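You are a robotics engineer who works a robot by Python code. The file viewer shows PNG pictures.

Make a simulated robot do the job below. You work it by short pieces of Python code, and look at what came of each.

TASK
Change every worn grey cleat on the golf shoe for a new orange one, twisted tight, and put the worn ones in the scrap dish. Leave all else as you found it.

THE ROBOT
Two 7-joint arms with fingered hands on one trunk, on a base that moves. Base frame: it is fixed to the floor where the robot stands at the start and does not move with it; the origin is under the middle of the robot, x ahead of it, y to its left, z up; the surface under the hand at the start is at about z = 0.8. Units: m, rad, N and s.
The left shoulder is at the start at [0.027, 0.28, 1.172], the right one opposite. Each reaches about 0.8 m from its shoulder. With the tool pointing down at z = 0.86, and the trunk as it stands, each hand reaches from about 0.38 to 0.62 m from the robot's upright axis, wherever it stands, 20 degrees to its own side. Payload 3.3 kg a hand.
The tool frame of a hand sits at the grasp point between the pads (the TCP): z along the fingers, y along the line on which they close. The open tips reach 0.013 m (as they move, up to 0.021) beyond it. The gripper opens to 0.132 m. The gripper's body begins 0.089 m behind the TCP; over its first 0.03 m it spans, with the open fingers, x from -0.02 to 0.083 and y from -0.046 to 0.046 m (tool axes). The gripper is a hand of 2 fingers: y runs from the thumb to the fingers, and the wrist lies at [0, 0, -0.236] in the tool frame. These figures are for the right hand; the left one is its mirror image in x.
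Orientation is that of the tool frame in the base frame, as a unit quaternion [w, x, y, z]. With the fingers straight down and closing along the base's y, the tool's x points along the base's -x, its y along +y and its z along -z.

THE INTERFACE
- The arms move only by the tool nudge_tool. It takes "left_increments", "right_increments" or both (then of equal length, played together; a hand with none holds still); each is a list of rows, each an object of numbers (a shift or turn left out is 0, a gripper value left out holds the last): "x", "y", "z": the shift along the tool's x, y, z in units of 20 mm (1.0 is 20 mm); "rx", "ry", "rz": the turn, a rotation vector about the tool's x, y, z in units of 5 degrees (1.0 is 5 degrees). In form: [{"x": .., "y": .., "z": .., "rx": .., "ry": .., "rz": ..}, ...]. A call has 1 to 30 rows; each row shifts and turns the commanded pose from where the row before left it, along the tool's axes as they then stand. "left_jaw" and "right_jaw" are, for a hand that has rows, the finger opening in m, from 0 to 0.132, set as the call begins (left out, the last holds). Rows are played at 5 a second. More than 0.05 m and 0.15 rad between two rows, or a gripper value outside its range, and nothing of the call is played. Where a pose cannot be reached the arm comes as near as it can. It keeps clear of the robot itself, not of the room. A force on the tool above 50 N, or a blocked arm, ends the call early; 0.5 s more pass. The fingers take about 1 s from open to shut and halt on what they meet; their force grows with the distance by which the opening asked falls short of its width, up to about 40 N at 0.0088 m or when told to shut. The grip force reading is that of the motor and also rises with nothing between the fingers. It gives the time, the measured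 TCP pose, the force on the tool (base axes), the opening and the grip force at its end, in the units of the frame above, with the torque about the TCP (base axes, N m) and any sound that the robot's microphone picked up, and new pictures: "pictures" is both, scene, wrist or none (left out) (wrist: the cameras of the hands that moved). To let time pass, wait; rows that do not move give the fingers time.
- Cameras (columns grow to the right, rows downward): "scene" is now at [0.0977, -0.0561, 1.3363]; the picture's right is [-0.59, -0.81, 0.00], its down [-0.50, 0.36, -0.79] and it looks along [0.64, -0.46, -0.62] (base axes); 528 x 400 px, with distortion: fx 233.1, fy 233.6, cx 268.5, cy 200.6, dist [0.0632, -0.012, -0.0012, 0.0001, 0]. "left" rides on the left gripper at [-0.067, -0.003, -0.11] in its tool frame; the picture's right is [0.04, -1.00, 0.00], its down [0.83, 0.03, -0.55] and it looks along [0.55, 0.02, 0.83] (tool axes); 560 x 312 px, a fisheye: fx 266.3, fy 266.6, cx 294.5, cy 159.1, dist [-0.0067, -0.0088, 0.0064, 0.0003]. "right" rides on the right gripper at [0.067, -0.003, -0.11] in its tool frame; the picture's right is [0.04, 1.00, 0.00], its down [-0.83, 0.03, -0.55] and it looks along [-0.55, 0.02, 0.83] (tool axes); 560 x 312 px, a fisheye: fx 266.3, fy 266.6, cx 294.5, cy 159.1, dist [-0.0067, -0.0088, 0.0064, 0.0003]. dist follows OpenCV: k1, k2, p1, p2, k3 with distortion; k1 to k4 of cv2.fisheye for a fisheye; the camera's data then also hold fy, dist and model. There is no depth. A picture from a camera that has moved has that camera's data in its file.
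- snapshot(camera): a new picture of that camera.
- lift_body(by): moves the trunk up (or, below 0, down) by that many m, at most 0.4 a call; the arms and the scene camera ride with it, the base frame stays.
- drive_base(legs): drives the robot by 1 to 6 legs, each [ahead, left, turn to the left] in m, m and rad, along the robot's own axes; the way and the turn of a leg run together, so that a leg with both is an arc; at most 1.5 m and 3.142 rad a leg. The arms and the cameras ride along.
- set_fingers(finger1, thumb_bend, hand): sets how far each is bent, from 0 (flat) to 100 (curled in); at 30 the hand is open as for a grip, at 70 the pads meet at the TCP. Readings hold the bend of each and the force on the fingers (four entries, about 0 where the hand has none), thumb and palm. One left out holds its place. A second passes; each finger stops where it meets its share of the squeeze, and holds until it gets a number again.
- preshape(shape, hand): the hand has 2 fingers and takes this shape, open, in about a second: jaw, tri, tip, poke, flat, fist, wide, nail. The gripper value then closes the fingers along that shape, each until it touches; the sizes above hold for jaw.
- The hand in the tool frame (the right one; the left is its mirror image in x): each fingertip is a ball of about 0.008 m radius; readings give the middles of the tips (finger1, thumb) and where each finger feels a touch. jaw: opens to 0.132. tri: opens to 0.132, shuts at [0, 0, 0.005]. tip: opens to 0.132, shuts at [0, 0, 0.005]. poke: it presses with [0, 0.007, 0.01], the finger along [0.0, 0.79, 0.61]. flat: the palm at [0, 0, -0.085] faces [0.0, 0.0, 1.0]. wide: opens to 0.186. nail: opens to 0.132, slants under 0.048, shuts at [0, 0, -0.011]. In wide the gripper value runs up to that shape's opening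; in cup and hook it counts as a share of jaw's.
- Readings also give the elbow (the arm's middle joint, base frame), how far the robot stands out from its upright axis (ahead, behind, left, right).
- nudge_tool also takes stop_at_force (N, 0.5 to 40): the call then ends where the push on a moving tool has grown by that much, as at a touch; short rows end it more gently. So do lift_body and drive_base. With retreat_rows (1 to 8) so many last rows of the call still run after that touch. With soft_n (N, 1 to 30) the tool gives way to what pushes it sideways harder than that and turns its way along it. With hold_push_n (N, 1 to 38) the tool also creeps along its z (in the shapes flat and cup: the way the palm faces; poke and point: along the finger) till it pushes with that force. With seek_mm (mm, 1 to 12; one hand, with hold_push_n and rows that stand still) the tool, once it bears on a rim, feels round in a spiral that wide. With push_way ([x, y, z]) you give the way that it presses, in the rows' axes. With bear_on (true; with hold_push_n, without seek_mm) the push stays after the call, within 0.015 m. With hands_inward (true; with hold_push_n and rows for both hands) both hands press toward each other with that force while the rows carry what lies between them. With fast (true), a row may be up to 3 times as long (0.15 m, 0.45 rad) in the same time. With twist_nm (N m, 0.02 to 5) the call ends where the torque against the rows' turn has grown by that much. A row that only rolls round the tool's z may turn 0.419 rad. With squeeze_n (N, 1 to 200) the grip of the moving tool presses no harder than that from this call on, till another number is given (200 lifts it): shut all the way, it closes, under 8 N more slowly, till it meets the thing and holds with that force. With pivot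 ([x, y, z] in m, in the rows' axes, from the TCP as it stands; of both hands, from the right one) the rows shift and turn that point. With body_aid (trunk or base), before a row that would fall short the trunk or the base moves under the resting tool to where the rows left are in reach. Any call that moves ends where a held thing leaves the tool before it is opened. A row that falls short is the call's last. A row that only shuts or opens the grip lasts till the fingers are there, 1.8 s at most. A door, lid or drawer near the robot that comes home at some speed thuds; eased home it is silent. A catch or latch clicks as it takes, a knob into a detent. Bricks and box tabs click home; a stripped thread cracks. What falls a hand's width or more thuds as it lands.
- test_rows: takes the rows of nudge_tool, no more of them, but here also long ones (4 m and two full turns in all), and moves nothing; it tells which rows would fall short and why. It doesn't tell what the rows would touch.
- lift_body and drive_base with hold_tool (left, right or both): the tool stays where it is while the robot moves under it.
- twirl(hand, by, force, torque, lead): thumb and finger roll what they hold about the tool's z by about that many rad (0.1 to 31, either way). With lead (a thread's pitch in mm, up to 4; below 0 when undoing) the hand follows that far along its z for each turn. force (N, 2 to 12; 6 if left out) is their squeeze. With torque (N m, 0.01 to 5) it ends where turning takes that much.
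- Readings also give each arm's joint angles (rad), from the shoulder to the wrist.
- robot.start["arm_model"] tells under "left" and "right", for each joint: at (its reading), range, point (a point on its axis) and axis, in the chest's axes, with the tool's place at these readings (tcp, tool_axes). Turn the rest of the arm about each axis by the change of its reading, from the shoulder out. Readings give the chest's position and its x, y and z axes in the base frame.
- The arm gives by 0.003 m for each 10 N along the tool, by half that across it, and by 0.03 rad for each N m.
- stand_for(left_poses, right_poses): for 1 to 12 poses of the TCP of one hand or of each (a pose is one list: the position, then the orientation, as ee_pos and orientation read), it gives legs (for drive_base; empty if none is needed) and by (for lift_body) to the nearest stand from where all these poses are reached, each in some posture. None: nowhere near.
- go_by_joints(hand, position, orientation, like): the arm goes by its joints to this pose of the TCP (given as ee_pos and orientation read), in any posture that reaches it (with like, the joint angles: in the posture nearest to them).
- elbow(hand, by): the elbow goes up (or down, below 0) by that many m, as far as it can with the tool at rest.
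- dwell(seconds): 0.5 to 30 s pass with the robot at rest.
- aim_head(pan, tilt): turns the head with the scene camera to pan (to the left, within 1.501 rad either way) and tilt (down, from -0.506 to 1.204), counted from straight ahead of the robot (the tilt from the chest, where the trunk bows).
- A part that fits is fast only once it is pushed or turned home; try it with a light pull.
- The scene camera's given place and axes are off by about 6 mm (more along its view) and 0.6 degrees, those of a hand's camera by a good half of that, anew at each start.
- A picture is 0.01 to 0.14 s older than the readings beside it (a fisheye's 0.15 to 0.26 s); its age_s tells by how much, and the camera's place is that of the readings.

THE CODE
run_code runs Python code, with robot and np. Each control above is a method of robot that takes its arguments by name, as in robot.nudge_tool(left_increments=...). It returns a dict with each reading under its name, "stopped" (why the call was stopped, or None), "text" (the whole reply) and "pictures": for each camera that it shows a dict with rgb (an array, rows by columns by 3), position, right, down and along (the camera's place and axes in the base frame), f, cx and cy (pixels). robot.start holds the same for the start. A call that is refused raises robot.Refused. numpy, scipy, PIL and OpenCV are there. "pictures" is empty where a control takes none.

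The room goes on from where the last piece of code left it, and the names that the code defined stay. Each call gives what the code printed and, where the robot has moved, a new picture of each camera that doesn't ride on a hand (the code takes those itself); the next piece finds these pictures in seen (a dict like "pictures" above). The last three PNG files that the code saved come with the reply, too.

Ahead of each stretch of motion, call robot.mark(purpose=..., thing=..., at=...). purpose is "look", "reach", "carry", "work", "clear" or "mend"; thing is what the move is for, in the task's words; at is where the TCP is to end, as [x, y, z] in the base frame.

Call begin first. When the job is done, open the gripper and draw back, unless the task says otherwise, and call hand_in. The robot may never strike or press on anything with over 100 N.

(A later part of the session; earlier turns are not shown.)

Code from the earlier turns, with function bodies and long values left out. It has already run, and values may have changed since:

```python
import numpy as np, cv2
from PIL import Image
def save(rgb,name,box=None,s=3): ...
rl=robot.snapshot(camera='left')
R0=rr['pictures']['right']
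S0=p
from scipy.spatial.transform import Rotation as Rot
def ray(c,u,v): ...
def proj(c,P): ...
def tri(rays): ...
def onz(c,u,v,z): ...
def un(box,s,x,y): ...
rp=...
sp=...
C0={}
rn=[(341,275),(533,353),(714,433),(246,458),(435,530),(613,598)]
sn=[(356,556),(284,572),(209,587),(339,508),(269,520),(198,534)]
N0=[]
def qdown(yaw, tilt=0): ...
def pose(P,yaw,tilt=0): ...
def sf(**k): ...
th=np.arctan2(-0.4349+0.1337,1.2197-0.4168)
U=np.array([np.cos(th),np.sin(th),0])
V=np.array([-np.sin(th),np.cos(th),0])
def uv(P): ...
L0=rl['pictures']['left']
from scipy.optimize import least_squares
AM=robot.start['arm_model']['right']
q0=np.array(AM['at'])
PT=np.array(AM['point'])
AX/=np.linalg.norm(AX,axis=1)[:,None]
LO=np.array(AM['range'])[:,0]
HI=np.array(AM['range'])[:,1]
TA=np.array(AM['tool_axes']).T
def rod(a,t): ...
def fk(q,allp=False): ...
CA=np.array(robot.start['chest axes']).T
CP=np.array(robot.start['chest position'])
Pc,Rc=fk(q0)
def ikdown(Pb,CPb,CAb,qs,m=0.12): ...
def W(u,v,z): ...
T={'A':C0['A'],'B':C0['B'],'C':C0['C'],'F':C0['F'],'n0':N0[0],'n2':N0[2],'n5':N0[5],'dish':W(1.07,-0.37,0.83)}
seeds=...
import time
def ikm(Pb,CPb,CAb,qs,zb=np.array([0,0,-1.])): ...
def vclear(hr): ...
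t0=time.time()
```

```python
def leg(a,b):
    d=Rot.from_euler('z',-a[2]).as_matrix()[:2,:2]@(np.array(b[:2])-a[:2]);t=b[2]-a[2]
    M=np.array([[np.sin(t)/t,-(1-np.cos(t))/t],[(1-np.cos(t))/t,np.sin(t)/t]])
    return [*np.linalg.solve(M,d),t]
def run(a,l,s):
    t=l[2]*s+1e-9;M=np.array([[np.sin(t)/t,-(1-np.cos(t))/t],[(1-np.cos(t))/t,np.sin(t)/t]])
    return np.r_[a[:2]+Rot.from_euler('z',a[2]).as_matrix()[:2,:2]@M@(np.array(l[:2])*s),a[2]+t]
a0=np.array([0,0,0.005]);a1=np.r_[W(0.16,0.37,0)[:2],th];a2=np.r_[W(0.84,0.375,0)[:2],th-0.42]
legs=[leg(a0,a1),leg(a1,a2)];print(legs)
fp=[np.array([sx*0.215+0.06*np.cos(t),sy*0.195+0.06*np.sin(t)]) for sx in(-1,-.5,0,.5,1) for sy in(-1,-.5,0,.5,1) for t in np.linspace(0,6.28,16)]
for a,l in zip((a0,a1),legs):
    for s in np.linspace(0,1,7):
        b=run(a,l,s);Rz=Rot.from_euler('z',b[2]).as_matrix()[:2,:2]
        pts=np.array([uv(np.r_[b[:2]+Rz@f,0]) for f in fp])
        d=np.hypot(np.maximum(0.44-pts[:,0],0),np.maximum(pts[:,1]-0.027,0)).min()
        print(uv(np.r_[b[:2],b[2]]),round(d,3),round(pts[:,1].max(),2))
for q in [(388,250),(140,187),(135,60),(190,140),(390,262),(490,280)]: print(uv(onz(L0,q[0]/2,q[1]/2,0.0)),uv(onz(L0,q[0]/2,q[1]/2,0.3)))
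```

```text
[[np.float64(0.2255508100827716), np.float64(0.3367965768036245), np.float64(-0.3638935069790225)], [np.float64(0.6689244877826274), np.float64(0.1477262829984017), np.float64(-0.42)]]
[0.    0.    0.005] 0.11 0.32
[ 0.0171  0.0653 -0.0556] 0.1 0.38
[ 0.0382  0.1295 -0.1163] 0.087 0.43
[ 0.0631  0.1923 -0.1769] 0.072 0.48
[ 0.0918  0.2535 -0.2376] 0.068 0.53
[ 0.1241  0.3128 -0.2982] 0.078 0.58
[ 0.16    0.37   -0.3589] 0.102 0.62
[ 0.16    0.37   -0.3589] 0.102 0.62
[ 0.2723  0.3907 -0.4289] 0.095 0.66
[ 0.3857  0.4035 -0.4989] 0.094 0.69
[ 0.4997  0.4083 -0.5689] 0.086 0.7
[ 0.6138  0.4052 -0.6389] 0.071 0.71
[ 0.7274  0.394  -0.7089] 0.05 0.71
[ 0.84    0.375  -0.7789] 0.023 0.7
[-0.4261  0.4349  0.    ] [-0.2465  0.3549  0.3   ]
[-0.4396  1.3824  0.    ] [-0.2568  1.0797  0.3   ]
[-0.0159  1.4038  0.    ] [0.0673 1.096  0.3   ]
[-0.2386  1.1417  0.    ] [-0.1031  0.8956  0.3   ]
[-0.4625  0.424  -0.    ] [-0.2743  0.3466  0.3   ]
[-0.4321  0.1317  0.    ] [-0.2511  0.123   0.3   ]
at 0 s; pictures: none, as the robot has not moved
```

```python
a2=np.r_[W(0.84,0.38,0)[:2],th-0.42]
legs=[[float(x) for x in l] for l in (leg(a0,a1),leg(a1,a2))]
robot.mark(purpose='reach',thing='golf shoe',at=[0.89,-0.51,1.30])
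r=robot.drive_base(legs=legs);print(r['text'])
S1=r['pictures']['scene']
if r['stopped'] is None:
    r=robot.lift_body(by=0.1);print(r['text'])
    robot.mark(purpose='look',thing='golf shoe',at=[float(x) for x in r['right_ee_pos']])
    r=robot.aim_head(pan=-1.15,tilt=0.7);S2=r['pictures']['scene']
    R1=robot.snapshot(camera='right')['pictures']['right'];save(R1['rgb'],'r.png',s=2);save(S2['rgb'],'s.png',s=2.4)
```

```text
time_s: 7.4
left_ee_pos: [1.0996, -0.1598, 1.1671]
left_orientation: [0.001, 0.383, 0.924, 0.001]
left_force: [0.1, 0.3, 0.0]
left_moment: [0.02, 0.02, -0.01]
left_opening: 0.132
left_grip_force: 0.1
left_shape: jaw
left_bend: [30.0, 30.0]
left_finger forces: [0.0, 0.1, 0.0, 0.1, 0.1, 0.1]
left_fingertips: [[0.0002, 0.0743, 0.0044], [-0.0003, -0.0748, 0.0057]]
left_joint angles: [2.761, -0.358, -1.916, 1.159, -1.36, 1.292, -1.688]
left_elbow: [1.1268, 0.0694, 1.4073]
right_ee_pos: [0.8894, -0.5051, 1.2038]
right_orientation: [0.001, 0.383, 0.924, 0.001]
right_force: [0.1, 0.3, -0.3]
right_moment: [0.0, -0.02, -0.01]
right_opening: 0.1317
right_grip_force: 0.1
right_shape: jaw
right_bend: [30.0, 30.0]
right_finger forces: [0.0, 0.0, 0.0, 0.0, 0.1, 0.0]
right_fingertips: [[-0.0003, 0.0738, 0.0049], [-0.0003, -0.0736, 0.0044]]
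right_joint angles: [2.784, 0.176, 2.541, 1.176, 1.262, 1.485, 2.215]
right_elbow: [0.7863, -0.2982, 1.4235]
trunk travel left (down, up): [-0.453, 0.308]
robot x, y, heading: [0.9221, 0.0594, -0.787]
stands out: [0.428, 0.304, 0.345, 0.513]
chest position: [0.9241, 0.0509, 1.1721]
chest axes: [[0.7065, -0.7069, -0.0345], [0.7074, 0.7069, 0.002], [0.023, -0.0258, 0.9994]]
head pan, tilt: [-0.628, 0.663]
time_s: 9.1
left_ee_pos: [1.0992, -0.1607, 1.266]
left_orientation: [-0.001, 0.383, 0.924, 0.002]
left_force: [0.5, 0.2, -0.4]
left_moment: [0.01, 0.0, 0.01]
left_opening: 0.132
left_grip_force: 0.1
left_shape: jaw
left_bend: [30.0, 30.0]
left_finger forces: [0.0, 0.1, 0.0, 0.0, 0.0, 0.0]
left_fingertips: [[0.0002, 0.0743, 0.0044], [-0.0003, -0.0748, 0.0057]]
left_joint angles: [2.829, -0.281, -2.077, 1.346, -0.726, 1.34, -1.203]
left_elbow: [1.1306, 0.0963, 1.5278]
right_ee_pos: [0.8909, -0.508, 1.3026]
right_orientation: [0.0, 0.383, 0.924, 0.001]
right_force: [0.3, -0.1, 0.0]
right_moment: [-0.02, 0.0, 0.0]
right_opening: 0.1317
right_grip_force: 0.1
right_shape: jaw
right_bend: [30.0, 30.0]
right_finger forces: [0.0, 0.1, 0.1, 0.1, 0.0, 0.0]
right_fingertips: [[-0.0003, 0.0738, 0.0049], [-0.0003, -0.0736, 0.0044]]
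right_joint angles: [2.78, 0.148, 2.557, 1.227, 1.059, 1.473, 2.033]
right_elbow: [0.7849, -0.2854, 1.5272]
trunk travel left (down, up): [-0.553, 0.208]
robot x, y, heading: [0.9218, 0.0595, -0.787]
stands out: [0.428, 0.304, 0.342, 0.505]
chest position: [0.9201, 0.0539, 1.2713]
chest axes: [[0.7068, -0.7073, -0.013], [0.7073, 0.7069, 0.0017], [0.0079, -0.0104, 0.9999]]
head pan, tilt: [-0.628, 0.663]
at 10 s; pictures: scene, r.png, s.png
```

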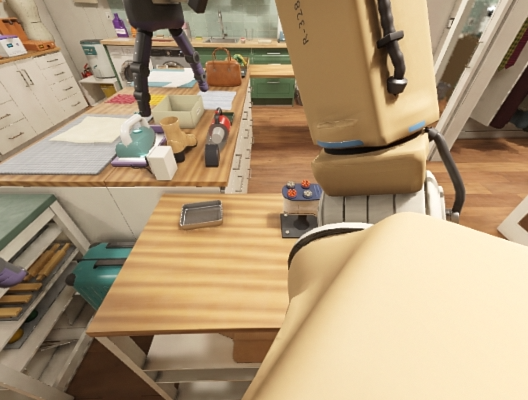

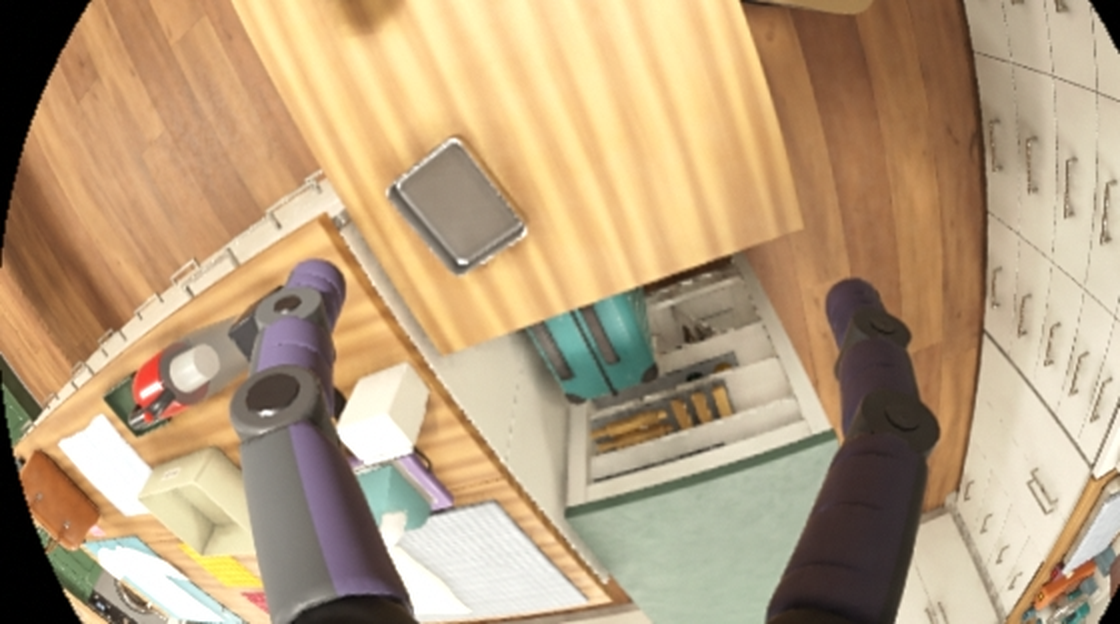

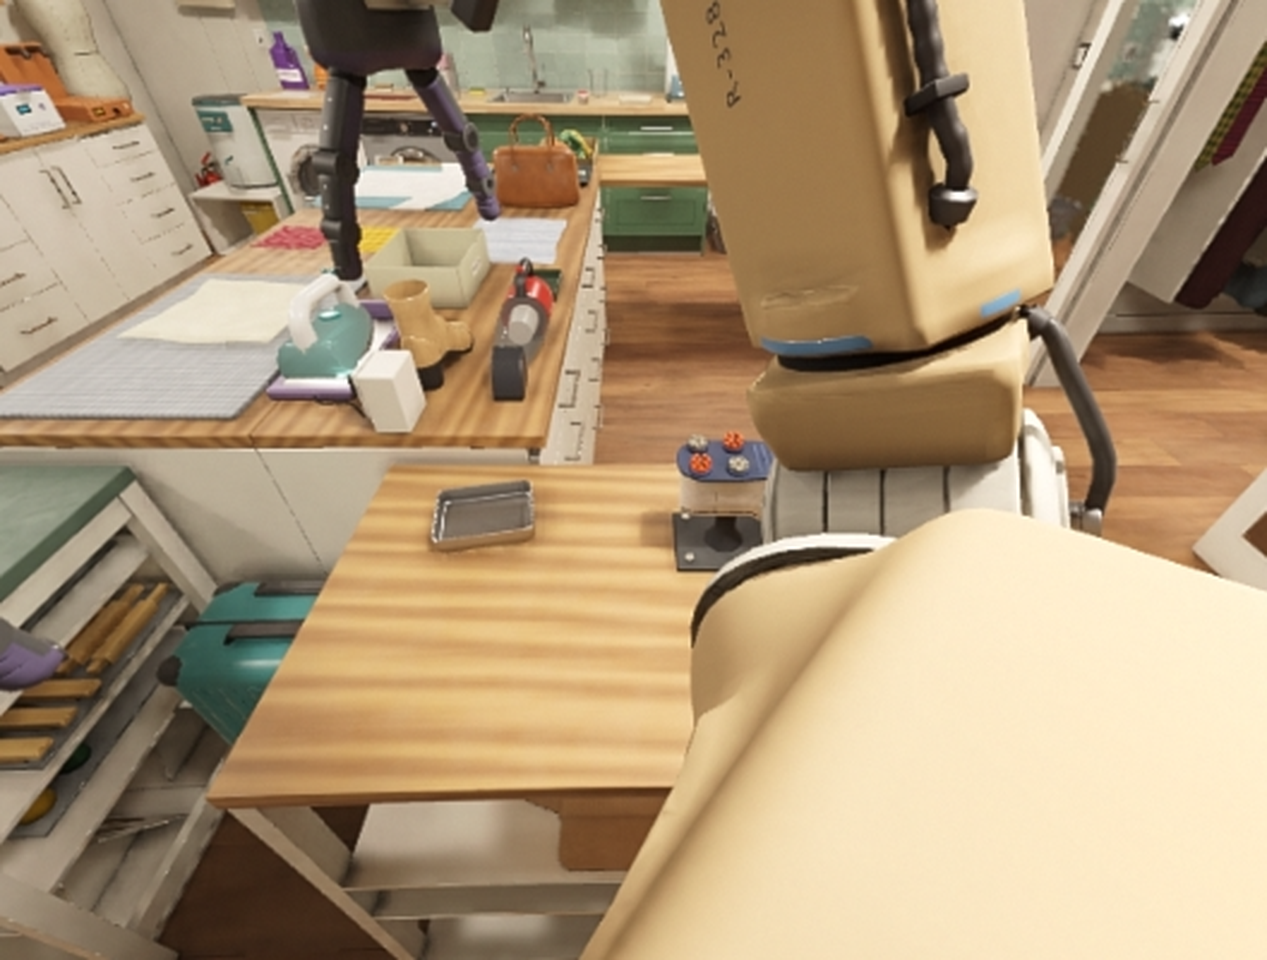

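```python
st=r
def RQ(q): return Rot.from_quat([q[1],q[2],q[3],q[0]])
def Rdown(yaw): return Rot.from_euler('z',yaw)*Rot.from_quat([0,1,0,0])
def yaw_of(s):
    y=RQ(s['right_orientation']).apply([0,1,0]);return np.arctan2(-y[0],y[1])
def rows_from(P0,R0_,poses):
    rows=[];P=np.array(P0);Rc=R0_
    for Pn,Rn in poses:
        d=Rc.inv().apply(Pn-P)/0.02;w=(Rc.inv()*Rn).as_rotvec()/np.radians(5)
        rows.append({k:float(round(x,5)) for k,x in zip(('x','y','z','rx','ry','rz'),np.r_[d,w])});P=Pn;Rc=Rn
    return rows
dc=[((456,138),(534,481)),((390,188),None),((459,272),None),((527,231),None)]
for a in [(456,138),(390,188),(459,272),(527,231)]: print(uv(onz(R1,a[0]/2,a[1]/2,0.83)))
for a in [(535,528),(532,481),(438,488),(430,541)]: print(uv(onz(S2,a[0]/2.4,a[1]/2.4,0.83)))
print(uv(tri([ray(R1,456/2,138/2),ray(S2,535/2.4,528/2.4),ray(S0,*un((265,135),10,185,237))])[0]))
print(uv(tri([ray(R1,527/2,231/2),ray(S2,430/2.4,541/2.4),ray(S0,*un((265,135),10,48,112))])[0]))
print(uv(tri([ray(R1,802/2,229/2),ray(S2,208/2.4,799/2.4),ray(S0,*un((190,120),5,55,137))])[0]))
save(S2['rgb'],'a.png',(270,170,330,215),14)
for k in ('E','F','o2','o3'): print(k,(proj(S2,C0[k])[0]+0.5-(270,170))*14)
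CAb=np.array(st['chest axes']).T;CPb=np.array(st['chest position'])
def q7for(q,yaw):
    P,Rm=fk(q);y=CAb@Rm[:,1];y0=np.arctan2(-y[0],y[1]);return (y0-yaw+np.pi)%(2*np.pi)-np.pi
for k,P in list(C0.items())+[('n%d'%i,n) for i,n in enumerate(N0)]+[('dish',W(1.06,-0.37,0.84))]:
    q,e,m=ikm(P,CPb,CAb,np.array(st['right_joint angles']));print(k,np.round(q,2),round(e,4),round(m,2),'q7 at yaw -0.785:',round(q7for(q,-0.785),2))
```

```text
[ 1.0239 -0.326   0.83  ]
[ 1.0426 -0.4296  0.83  ]
[ 1.1791 -0.405   0.83  ]
[ 1.1623 -0.3003  0.83  ]
[ 1.0138 -0.3252  0.83  ]
[ 1.0344 -0.4354  0.83  ]
[ 1.184  -0.4184  0.83  ]
[ 1.1632 -0.2996  0.83  ]
[ 1.0201 -0.3328  0.8242]
[ 1.1657 -0.3074  0.8233]
[1.3011 0.0261 0.7964]
E [527.0056 317.083 ]
F [300.0905 190.865 ]
o2 [508.4195 175.6547]
o3 [323.6855 306.519 ]
A [2.56 1.23 1.4  0.99 1.03 0.64 0.  ] 0.0 0.41 q7 at yaw -0.785: 0.71
B [2.48 1.2  1.63 0.95 0.91 0.74 0.  ] 0.0 0.49 q7 at yaw -0.785: 0.74
o1 [2.42 1.03 1.54 1.38 0.91 0.52 0.  ] 0.0 0.54 q7 at yaw -0.785: 0.54
C [2.36 1.06 1.8  1.12 0.81 0.7  0.  ] 0.0 0.61 q7 at yaw -0.785: 0.73
D [2.35 0.89 1.69 1.52 0.83 0.48 0.  ] 0.0 0.62 q7 at yaw -0.785: 0.56
o2 [2.21 0.8  1.97 1.3  0.79 0.62 0.  ] 0.0 0.6 q7 at yaw -0.785: 0.87
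E [2.22 0.67 1.92 1.61 0.77 0.46 0.  ] 0.0 0.65 q7 at yaw -0.785: 0.76
F [2.11 0.71 2.03 1.29 0.86 0.59 0.  ] 0.0 0.53 q7 at yaw -0.785: 1.02
o3 [2.16 0.57 1.97 1.61 0.81 0.46 0.  ] 0.0 0.59 q7 at yaw -0.785: 0.88
n0 [ 2.22  1.23  2.06  1.98  0.47 -0.17  0.  ] 0.0001 0.5 q7 at yaw -0.785: 0.09
n1 [ 2.32  1.3   1.97  2.12  0.47 -0.31  0.  ] 0.0 0.4 q7 at yaw -0.785: -0.04
n2 [ 2.29  1.38  1.94  2.23  0.56 -0.45  0.  ] 0.0 0.29 q7 at yaw -0.785: -0.19
n3 [ 1.43  0.77  2.28  2.02  1.05 -0.35  0.  ] 0.0 0.28 q7 at yaw -0.785: 0.41
n4 [ 1.37  0.79  2.35  2.17  1.1  -0.47  0.  ] 0.0001 0.21 q7 at yaw -0.785: 0.24
n5 [ 2.41  1.35  2.04  2.31  0.33 -0.54  0.  ] 0.0 0.21 q7 at yaw -0.785: -0.07
dish [1.4  0.54 2.86 0.37 0.54 0.85 0.  ] 0.0479 -0.29 q7 at yaw -0.785: 1.54
at 10 s; pictures: a.png
```

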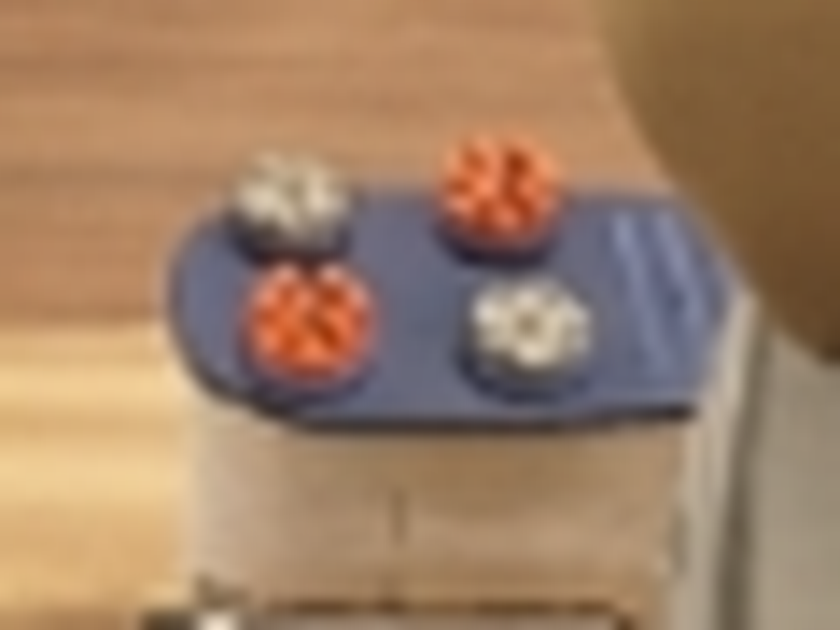

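```python
from scipy.spatial.transform import Slerp
from scipy.interpolate import CubicSpline
def path(P0,R0_,wps,v=0.035,w=0.13,blend=0.03,nmin=2):
    """wps: list of (P,R). polyline with rounded corners, eased at both ends"""
    Ps=[np.array(P0,float)]+[np.array(a,float) for a,b in wps];Rs=[R0_]+[b for a,b in wps]
    cost=[max(np.linalg.norm(Ps[i+1]-Ps[i])/v,(Rs[i].inv()*Rs[i+1]).magnitude()/w,1e-3) for i in range(len(wps))]
    tk=np.r_[0,np.cumsum(cost)];Tt=tk[-1];Pa=np.array(Ps)
    sl=Slerp(tk,Rot.concatenate(Rs))
    lin=lambda t: np.array([np.interp(t,tk,Pa[:,j]) for j in range(3)])
    n=max(nmin,int(np.ceil(Tt+1.0)));vel=np.ones(n)
    if n>=3: vel[0]=vel[-1]=0.5
    ts=np.cumsum(vel)/vel.sum()*Tt;out=[]
    for t in ts:
        t=min(t,Tt);h=min(blend/v,t,Tt-t)
        out.append((np.mean([lin(t+h*x) for x in np.linspace(-1,1,7)],0),sl(t)))
    return out
def cur(s=None):
    s=s or st;return np.array(s['right_ee_pos']),RQ(s['right_orientation'])
def show(s):
    print('t',s['time_s'],'stop',s['stopped'],'pos',s['right_ee_pos'],'yaw %.3f'%yaw_of(s),'zax',RQ(s['right_orientation']).apply([0,0,1]),'F',s['right_force'],'M',s['right_moment'],'open',s['right_opening'],'grip',s['right_grip_force'],'q',s['right_joint angles'])
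    known=set(robot.start.keys())
    for k in s:
        if k not in known and k not in('text','pictures'): print('   ',k,':',s[k])
    for l in s['text'].split('\n'):
        if ':' not in l or l.split(':')[0] not in s: print('   >',l)
def nudge(rows,**k):
    global st
    st=robot.nudge_tool(right_increments=rows,**k);show(st);return st
def go(wps,v=0.035,w=0.13,blend=0.03,nmin=2,test=False,**k):
    P,Rc=cur();rows=rows_from(P,Rc,path(P,Rc,wps,v,w,blend,nmin))
    if test: print(len(rows),robot.test_rows(right_increments=rows)['text']);return
    return nudge(rows,**k)
def snap(name='r.png',s=2,box=None):
    c=robot.snapshot(camera='right')['pictures']['right'];save(c['rgb'],name,box,s);return c
tgt=C0['E']+[0,0,0.07];YAW=-2.716
go([(tgt,Rdown(YAW))],test=True)
```

```text
16 every row is in reach
right fingertips at the last pose, as now bent (base frame): [[0.605, -0.602, 1.043], [0.544, -0.467, 1.043]]
at 10 s; pictures: scene
```

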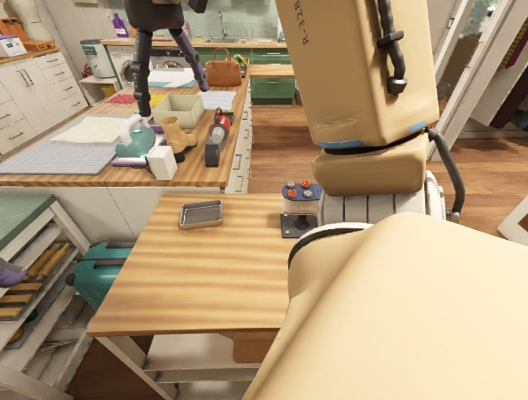

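```python
robot.mark(purpose='reach',thing='worn grey cleat',at=[float(x) for x in tgt])
go([(tgt,Rdown(YAW))],right_jaw=0.038)
R2=snap('r.png',2.5)
print(st['right_fingertips'],st['right_bend'])
S3=robot.snapshot(camera='scene')['pictures']['scene'];save(S3['rgb'],'s.png',(240,100,360,230),7)
```

```text
t 14.2 stop None pos [0.5729, -0.5357, 1.0463] yaw -2.717 zax [ 0.0004 -0.002  -1.    ] F [0.5, -0.8, -0.2] M [0.0, -0.03, -0.01] open 0.0375 grip 0.1 q [2.524, 0.576, 1.838, 1.681, 0.607, 0.651, 2.583]
    right joints allow a turn about the tool's z of : [0.698, -5.934]
[[0.0004, 0.0268, 0.0053], [0.0002, -0.028, 0.0055]] [59.0, 59.0]
at 14 s; pictures: scene, r.png, s.png
```

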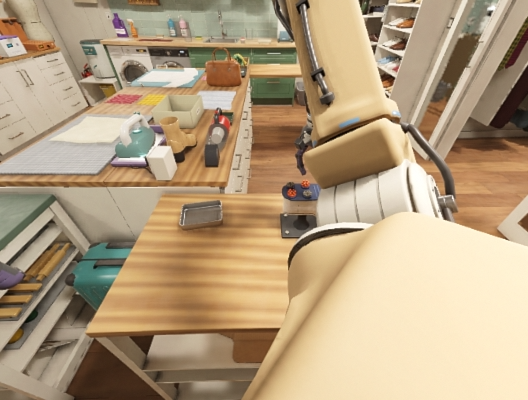

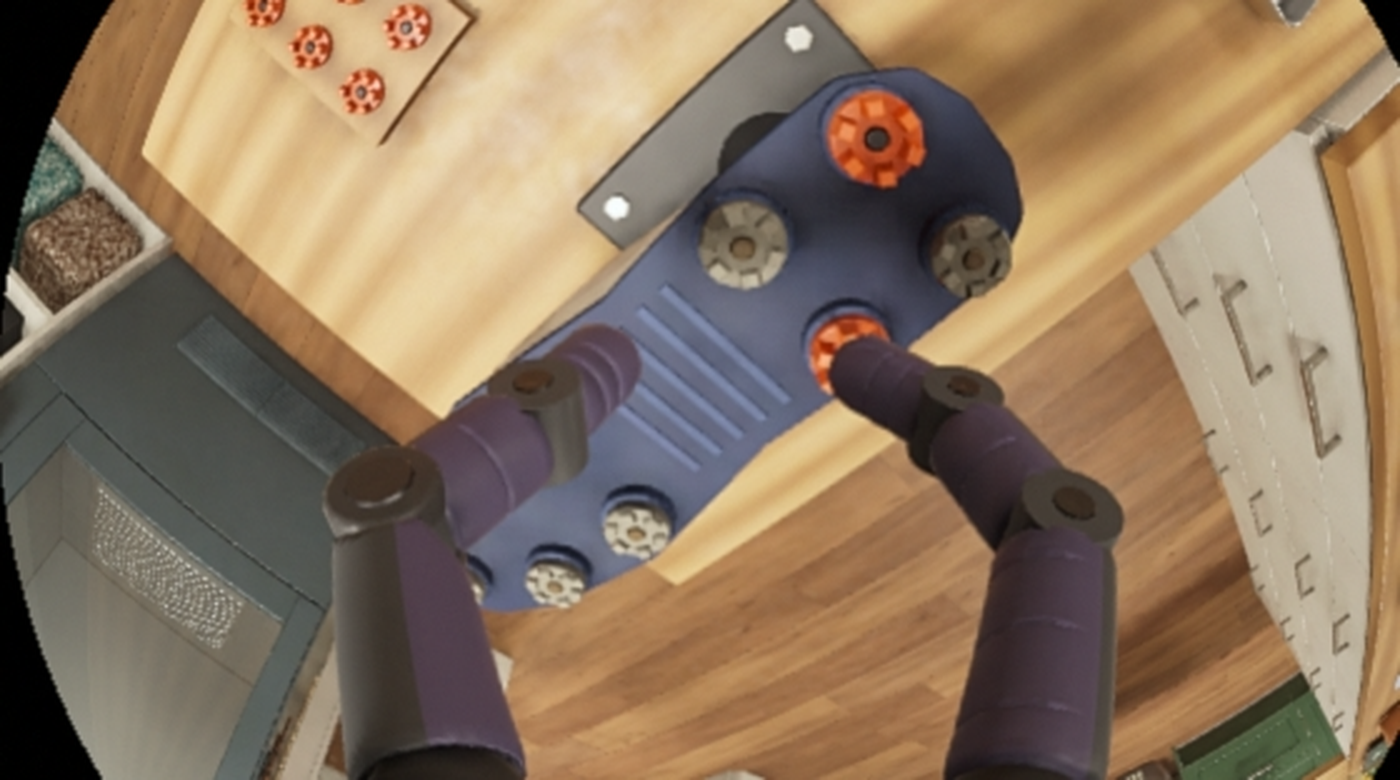

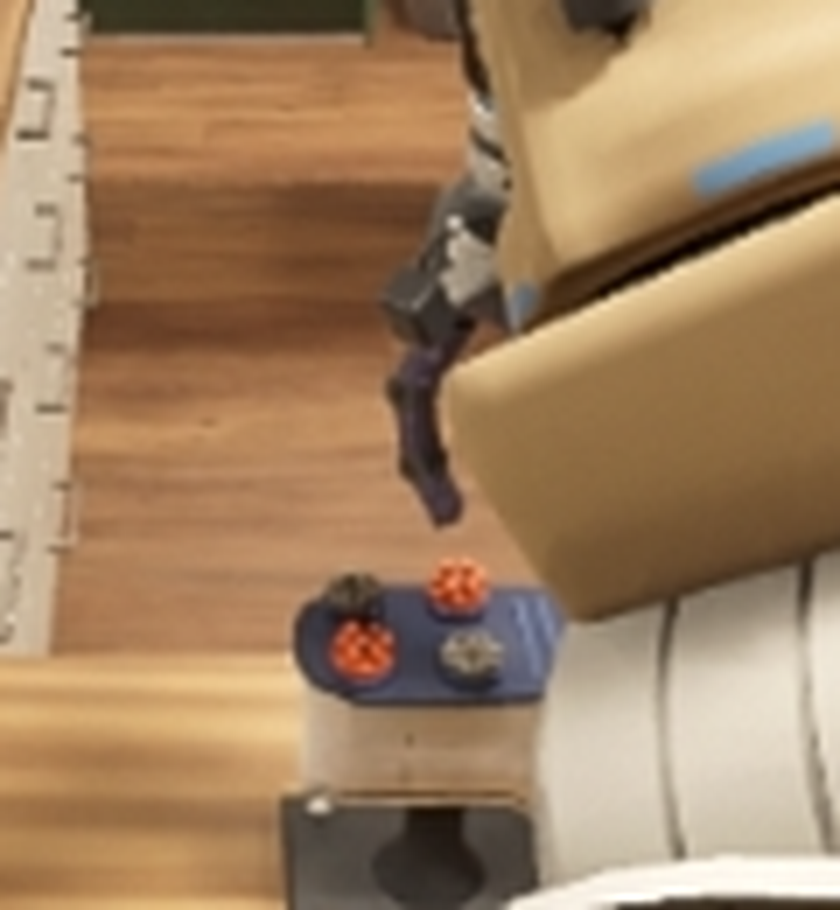

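```python
from PIL import ImageDraw
def over(c,name,box,s,pts=(),circs=(),balls=()):
    im=Image.fromarray(np.asarray(c['rgb']).astype(np.uint8)).crop(box);im=im.resize((int(im.width*s),int(im.height*s)),Image.BICUBIC)
    d=ImageDraw.Draw(im);f=lambda P:(proj(c,P)+0.5-np.array(box[:2]))*s
    for P in pts:
        x,y=f(P)[0];d.line([x-6,y,x+6,y],fill=(0,255,0));d.line([x,y-6,x,y+6],fill=(0,255,0))
    a=np.linspace(0,2*np.pi,48)
    for P,r in circs:
        for x,y in f(P+r*np.stack([np.cos(a),np.sin(a),0*a],1)): d.ellipse([x-1,y-1,x+1,y+1],fill=(0,255,255))
    for P,r in balls:
        n=P-c['position'];n/=np.linalg.norm(n);e1=np.cross(n,[0.3,1,0.2]);e1/=np.linalg.norm(e1);e2=np.cross(n,e1)
        for x,y in f(P+r*(np.outer(np.cos(a),e1)+np.outer(np.sin(a),e2))): d.ellipse([x-1,y-1,x+1,y+1],fill=(255,255,0))
    im.save(name)
def tips(s=None):
    s=s or st;P,Rc=cur(s);return [P+Rc.apply(t) for t in s['right_fingertips']]
st2=st
over(R2,'a.png',(200,15,420,190),5.5,pts=list(C0.values()),balls=[(t,0.008) for t in tips()])
save(R2['rgb'],'b.png',(260,25,410,130),8)
save(R2['rgb'],'c.png',(180,180,290,255),10)
```

```text
at 14 s; pictures: a.png, b.png, c.png
```

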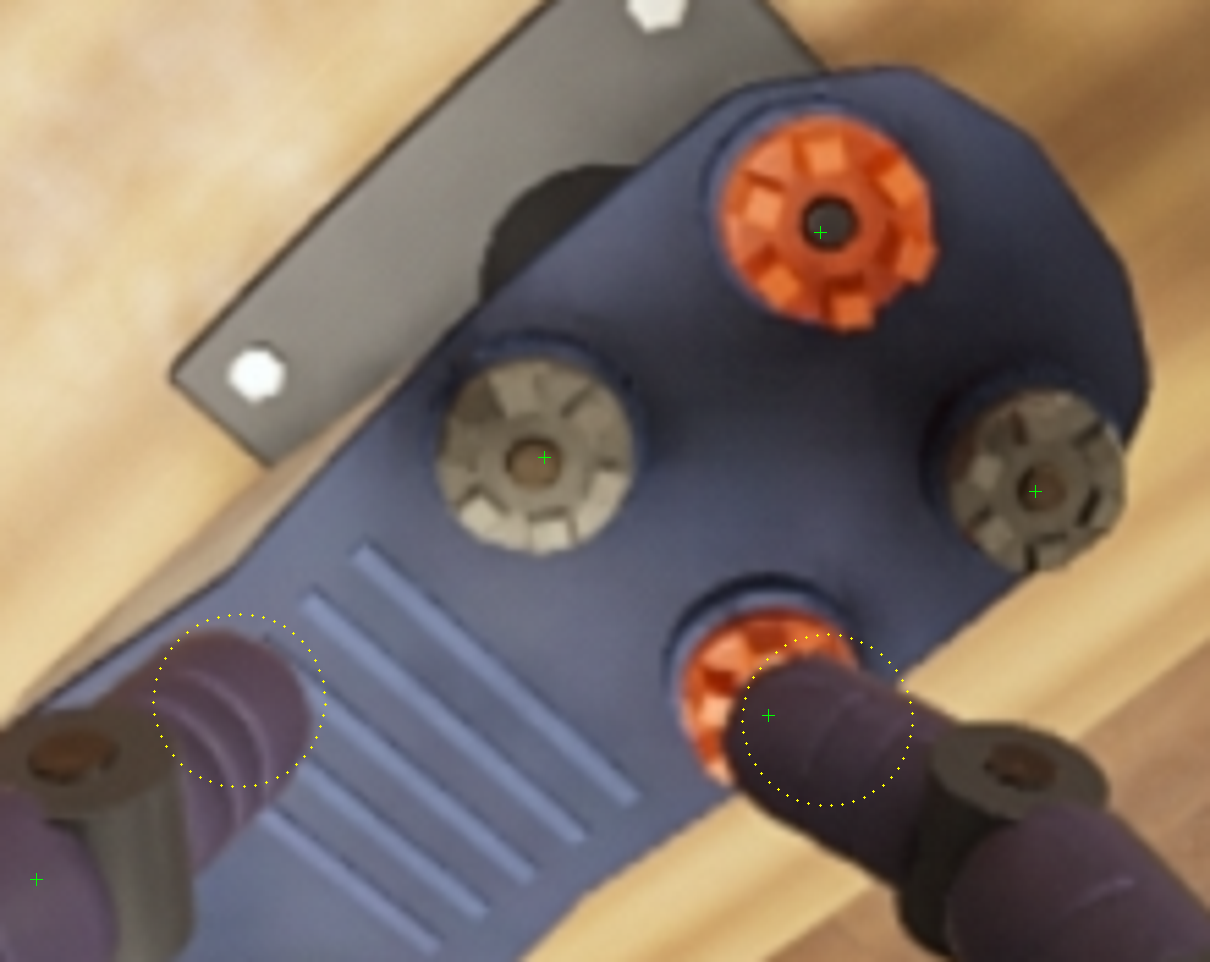

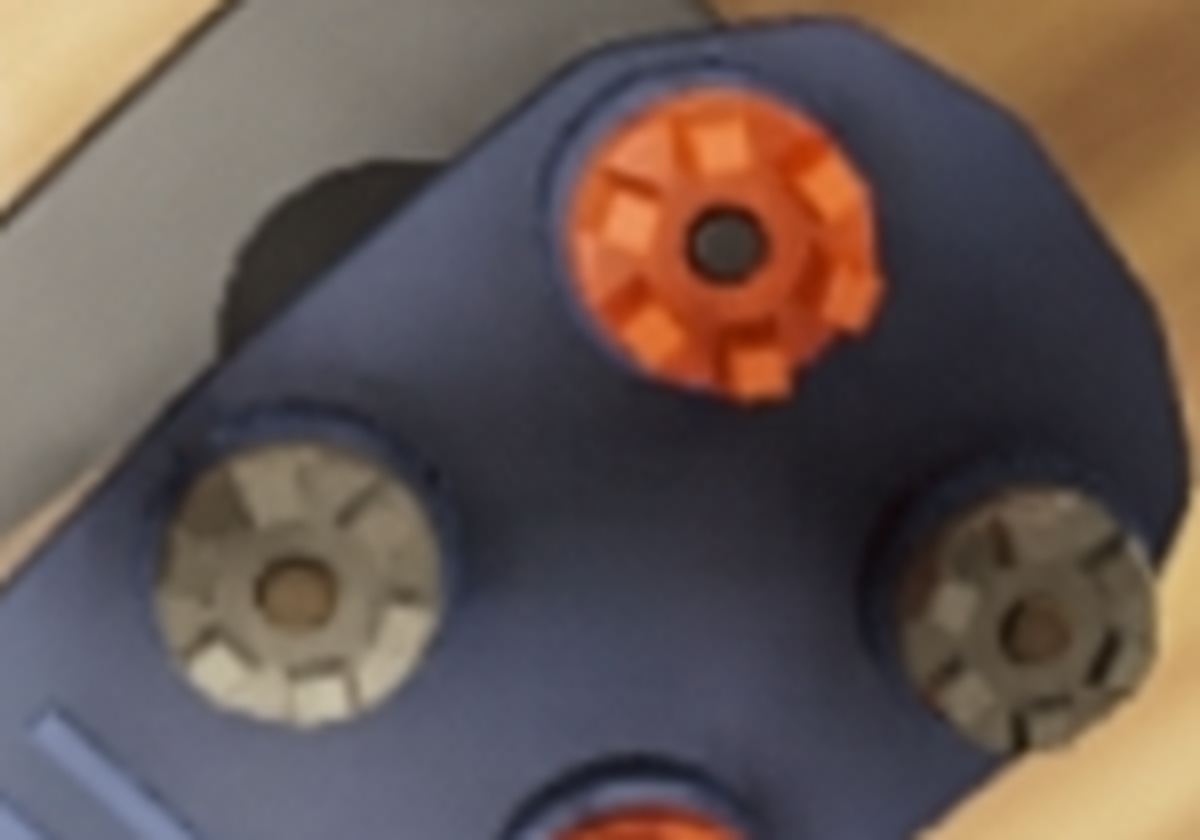

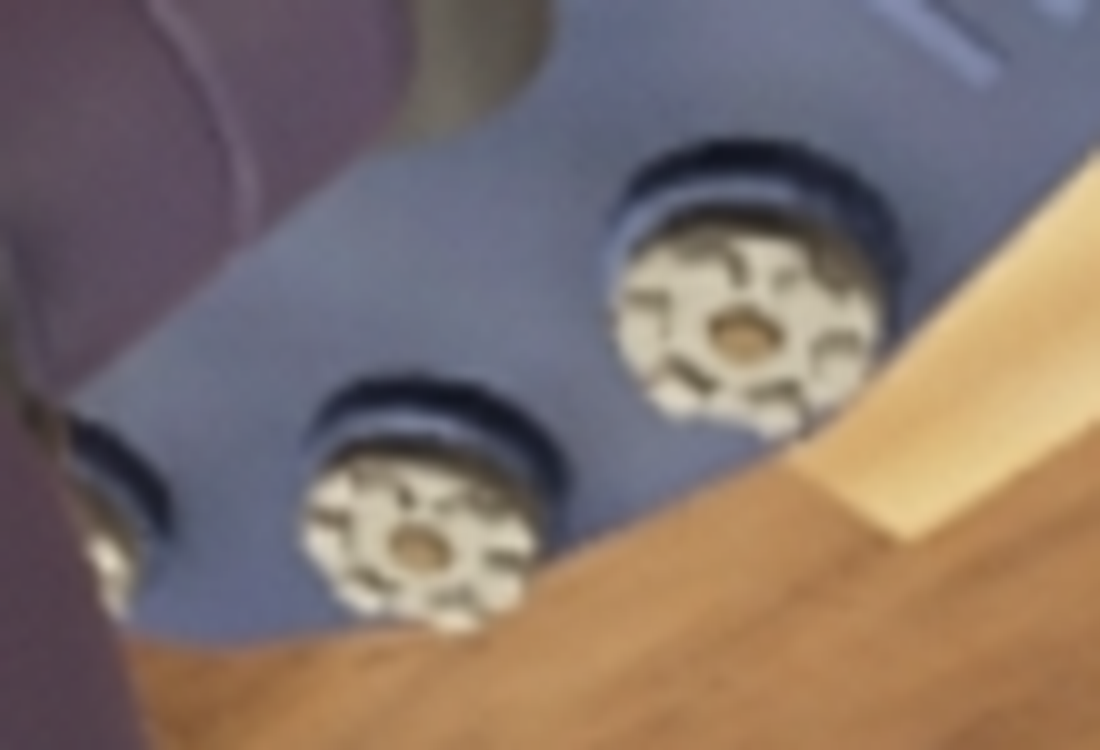

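```python
def corr(c,x):
    Rm=np.stack([c['right'],c['down'],c['along']],1);u_,s_,vt=np.linalg.svd(Rm);Rm=u_@vt
    R2_=Rm@Rot.from_rotvec(x[3:]).as_matrix();d=dict(c);d['position']=np.array(c['position'])+Rm@x[:3]
    d['right'],d['down'],d['along']=R2_.T;return d
OBS=[] # (cam, kind, name, (u,v), sigma)
for k in rp: OBS+= [(R0,'r',k,un((165,25),6,*rp[k]),0.4),(S0,'s',k,un((265,135),10,*sp[k]),0.6)]
for i in range(6): OBS+=[(R0,'r','n%d'%i,un((300,85),10,*rn[i]),0.4),(S0,'s','n%d'%i,un((190,120),5,*sn[i]),0.7)]
for k,q in {'E':(297,595),'F':(1038,632),'o3':(727,243)}.items(): OBS.append((R2,'r',k,un((260,25),8,*q),0.3))
for k,q in {'C':(745,340),'B':(420,550)}.items(): OBS.append((R2,'r',k,un((180,180),10,*q),0.4))
for k,q in {'E':(531,325),'F':(292,192),'o2':(500,185),'o3':(310,320)}.items(): OBS.append((S2,'s',k,un((270,170),14,*q),0.6))
for i,n in enumerate(N0): print(i,(proj(R2,n)[0]+0.5)*2.5)
over(R2,'a.png',(85,0,200,65),10,pts=N0)
over(R2,'b.png',(215,115,375,180),8,balls=[(t,0.008) for t in tips()])
over(R0,'c.png',(130,115,460,180),4,balls=[(t,0.008) for t in tips(robot.start)])
```

```text
0 [365.9699  89.4755]
1 [315.2187  43.8358]
2 [268.376    1.2168]
3 [412.117   24.3966]
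4 [356.8424 -21.7421]
5 [307.2453 -62.7358]
at 14 s; pictures: a.png, b.png, c.png
```

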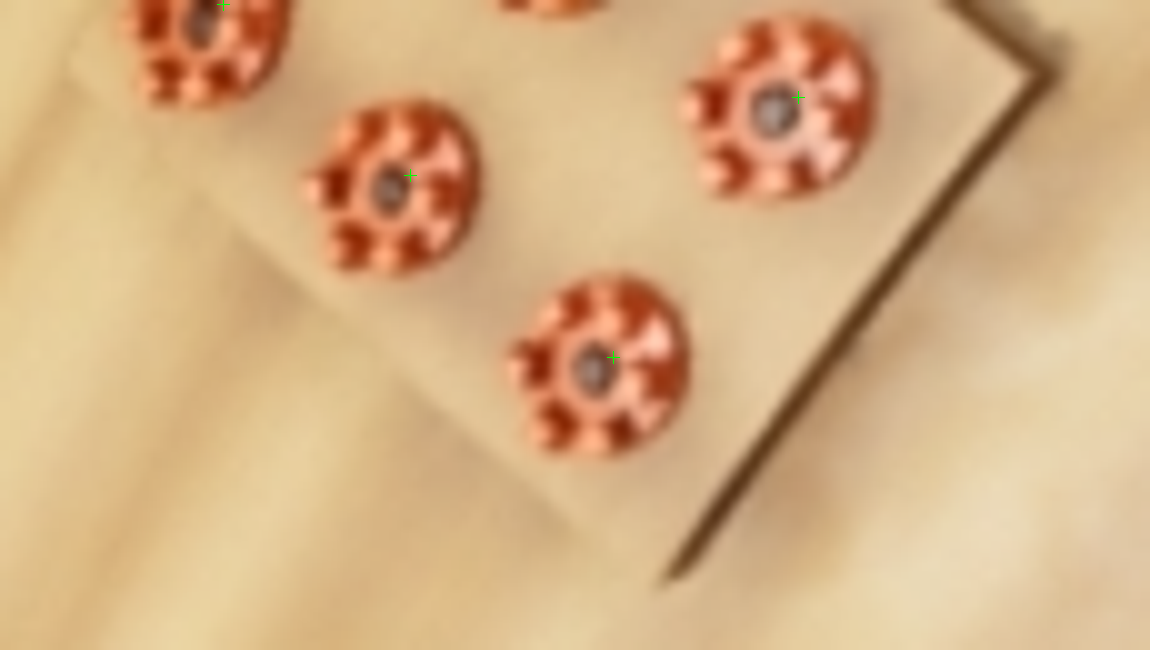

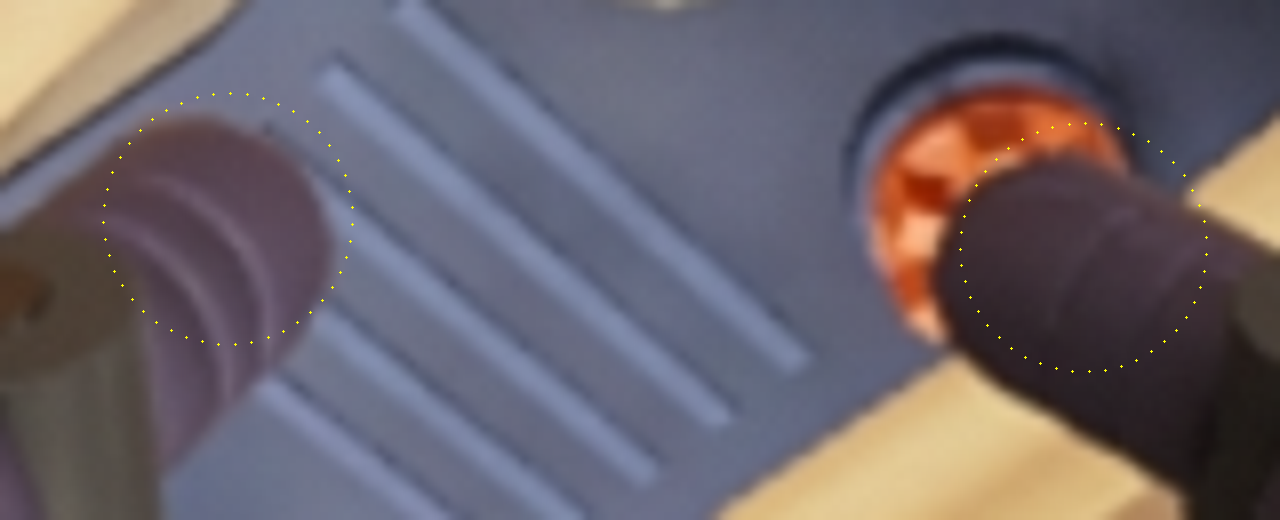

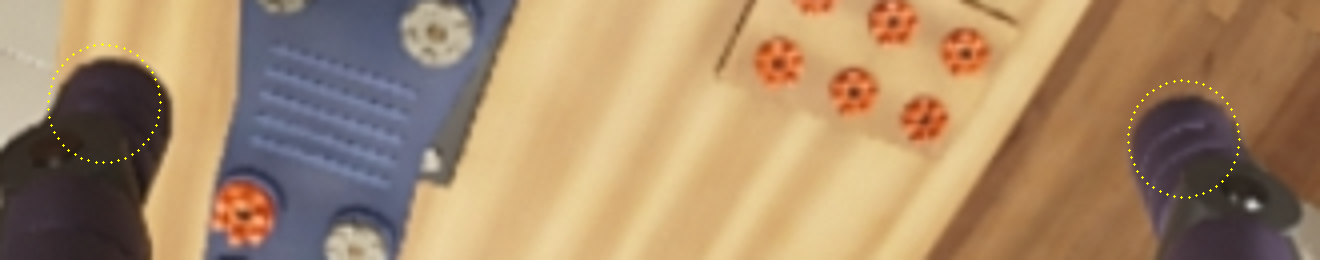

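```python
for k,q in {'n0':(595,369),'n1':(391,189),'n3':(775,111)}.items(): OBS.append((R2,'r',k,un((85,0),10,*q),0.4))
PTS={**{k:v.copy() for k,v in C0.items()},**{'n%d'%i:n.copy() for i,n in enumerate(N0)}}
TIPO=[(R2,t,proj(R2,t)[0]+o,2.0) for t,o in zip(tips(st2),[(-3.1,4.1),(-2.6,3.0)])]
XR=np.zeros(6);XS=np.zeros(6)
def BA(verbose=True,usetips=True):
    global XR,XS
    names=sorted({o[2] for o in OBS});cams=[]
    for o in OBS:
        if not any(o[0] is c for c in cams): cams.append(o[0])
    ci=[next(i for i,c in enumerate(cams) if c is o[0]) for o in OBS];kind={i:o[1] for i,o in zip(ci,OBS)}
    nc=len(cams)
    def f(x):
        xr,xs=x[:6],x[6:12];xc=x[12:12+6*nc].reshape(-1,6);P=dict(zip(names,x[12+6*nc:].reshape(-1,3)))
        cc=[corr(c,(xr if kind[i]=='r' else xs)+xc[i]) for i,c in enumerate(cams)]
        res=[(proj(cc[i],P[o[2]])[0]-o[3])/o[4] for i,o in zip(ci,OBS)]
        if usetips: res+=[(proj(corr(c,xr),t)[0]-q)/s for c,t,q,s in TIPO]
        res+=[xr/([0.002]*3+[0.005]*3),xs/([0.005]*3+[0.008]*3),(xc/([0.0003]*3+[0.001]*3)).ravel()]
        return np.concatenate(res)
    x0=np.r_[XR,XS,np.zeros(6*nc),np.concatenate([PTS[n] for n in names])]
    s=least_squares(f,x0,x_scale=0.001,max_nfev=15);XR,XS=s.x[:6],s.x[6:12]
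    cov=np.linalg.inv(s.jac.T@s.jac);sd=np.sqrt(np.diag(cov))
    print('XR',XR,sd[:6]);print('XS',XS,'rms',np.sqrt(np.mean(s.fun[:2*len(OBS)]**2)))
    for j,n in enumerate(names):
        PTS[n]=s.x[12+6*nc+3*j:15+6*nc+3*j]
        if verbose: print(n,PTS[n],uv(PTS[n]),sd[12+6*nc+3*j:15+6*nc+3*j])
    bad=[(OBS[i][2],ci[i],np.round(s.fun[2*i:2*i+2],1)) for i in range(len(OBS)) if np.abs(s.fun[2*i:2*i+2]).max()>2.2];print(bad)
BA(usetips=False)
print([proj(corr(c,XR),t)[0]-proj(c,t)[0] for c,t,q,s in TIPO])
BA()
```

```text
XR [ 0.0001 -0.0015 -0.0009 -0.0029 -0.0001  0.0034] [0.001  0.0016 0.0017 0.0025 0.003  0.0039]
XS [-0.0018 -0.0023  0.0027  0.0001  0.0008 -0.0061] rms 0.2674666845067881
A [ 0.3797 -0.4895  0.98  ] [ 0.5275 -0.3249  0.98  ] [0.001  0.001  0.0036]
B [ 0.4084 -0.5298  0.9791] [ 0.5685 -0.3526  0.9791] [0.0008 0.0006 0.0025]
C [ 0.456  -0.5494  0.9794] [ 0.6199 -0.3543  0.9794] [0.0007 0.0005 0.0025]
D [ 0.4765 -0.4935  0.9796] [ 0.6195 -0.2947  0.9796] [0.0016 0.001  0.0038]
E [ 0.575 -0.535  0.979] [ 0.7262 -0.2989  0.979 ] [0.0008 0.0006 0.0028]
F [ 0.6042 -0.5976  0.9789] [ 0.7756 -0.3473  0.9789] [0.001  0.0012 0.0029]
n0 [ 0.5232 -0.3336  0.8229] [ 0.607  -0.1286  0.8229] [0.001  0.0013 0.0035]
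n1 [ 0.5383 -0.2916  0.8224] [ 0.6064 -0.0839  0.8224] [0.0012 0.0016 0.0035]
n2 [ 0.5545 -0.2491  0.8221] [ 0.6067 -0.0385  0.8221] [0.0024 0.002  0.0047]
n3 [ 0.5651 -0.3493  0.8235] [ 0.6518 -0.1285  0.8235] [0.0011 0.0013 0.0036]
n4 [ 0.5807 -0.3071  0.8231] [ 0.6516 -0.0836  0.8231] [0.0026 0.0017 0.005 ]
n5 [ 0.5958 -0.2649  0.8228] [ 0.6509 -0.0388  0.8228] [0.0027 0.002  0.0049]
o1 [ 0.4266 -0.4772  0.9816] [ 0.5671 -0.2969  0.9816] [0.0012 0.0009 0.0036]
o2 [ 0.5581 -0.5812  0.9811] [ 0.7267 -0.3481  0.9811] [0.0014 0.0013 0.0033]
o3 [ 0.6208 -0.5523  0.9803] [ 0.7752 -0.299   0.9803] [0.001  0.0009 0.003 ]
[]
[array([-0.4861,  2.116 ]), array([0.1601, 2.5257])]
XR [ 0.0009 -0.0023 -0.001  -0.0041 -0.0016  0.004 ] [0.0008 0.0008 0.0015 0.0023 0.0026 0.0038]
XS [-0.0018 -0.0019  0.0023  0.0001  0.0003 -0.0052] rms 0.26671311631186867
A [ 0.3795 -0.4892  0.9795] [ 0.5272 -0.3247  0.9795] [0.001  0.001  0.0031]
B [ 0.4083 -0.5299  0.9784] [ 0.5684 -0.3527  0.9784] [0.0008 0.0006 0.0015]
C [ 0.4559 -0.5496  0.9787] [ 0.6199 -0.3545  0.9787] [0.0007 0.0005 0.0015]
D [ 0.4765 -0.4935  0.979 ] [ 0.6195 -0.2946  0.979 ] [0.0016 0.001  0.0033]
E [ 0.5754 -0.5353  0.9781] [ 0.7268 -0.2991  0.9781] [0.0006 0.0006 0.0017]
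F [ 0.6047 -0.5981  0.9782] [ 0.7762 -0.3476  0.9782] [0.0008 0.0011 0.0019]
n0 [ 0.5236 -0.3335  0.8222] [ 0.6074 -0.1283  0.8222] [0.0009 0.0012 0.0025]
n1 [ 0.5388 -0.2913  0.8217] [ 0.6068 -0.0835  0.8217] [0.0011 0.0014 0.0025]
n2 [ 0.5552 -0.2489  0.8211] [ 0.6072 -0.038   0.8211] [0.0023 0.0018 0.0041]
n3 [ 0.5657 -0.3492  0.8227] [ 0.6523 -0.1283  0.8227] [0.001  0.0012 0.0025]
n4 [ 0.5814 -0.307   0.8221] [ 0.6522 -0.0832  0.8221] [0.0026 0.0015 0.0043]
n5 [ 0.5966 -0.2647  0.8218] [ 0.6516 -0.0383  0.8218] [0.0027 0.0017 0.0043]
o1 [ 0.4265 -0.477   0.9811] [ 0.5669 -0.2968  0.9811] [0.0012 0.0009 0.0031]
o2 [ 0.5584 -0.5815  0.9803] [ 0.7271 -0.3483  0.9803] [0.0014 0.0012 0.0024]
o3 [ 0.6214 -0.5527  0.9795] [ 0.7759 -0.2992  0.9795] [0.0008 0.0008 0.002 ]
[]
at 14 s; pictures: none, as the robot has not moved
```

```python
tgt=np.r_[PTS['E'][:2],1.002]
robot.mark(purpose='reach',thing='worn grey cleat',at=[float(x) for x in tgt])
go([(tgt,Rdown(YAW))],v=0.02)
R3=snap('r.png',2.5);st3=st
print(st['right_fingertips'])
over(corr(R3,XR),'a.png',(215,20,445,190),5.5,pts=list(PTS.values()),balls=[(t,0.008) for t in tips()])
save(R3['rgb'],'b.png',(130,215,290,312),8)
```

```text
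t 16.1 stop None pos [0.5769, -0.5343, 1.0041] yaw -2.716 zax [ 0.0004 -0.002  -1.    ] F [-0.2, -0.4, 0.2] M [0.02, 0.01, 0.02] open 0.0378 grip 0.0 q [2.435, 0.637, 1.918, 1.695, 0.579, 0.543, 2.571]
    right joints allow a turn about the tool's z of : [0.873, -5.934]
[[0.0004, 0.0268, 0.0053], [0.0002, -0.028, 0.0055]]
at 16 s; pictures: scene, r.png, a.png, b.png
```

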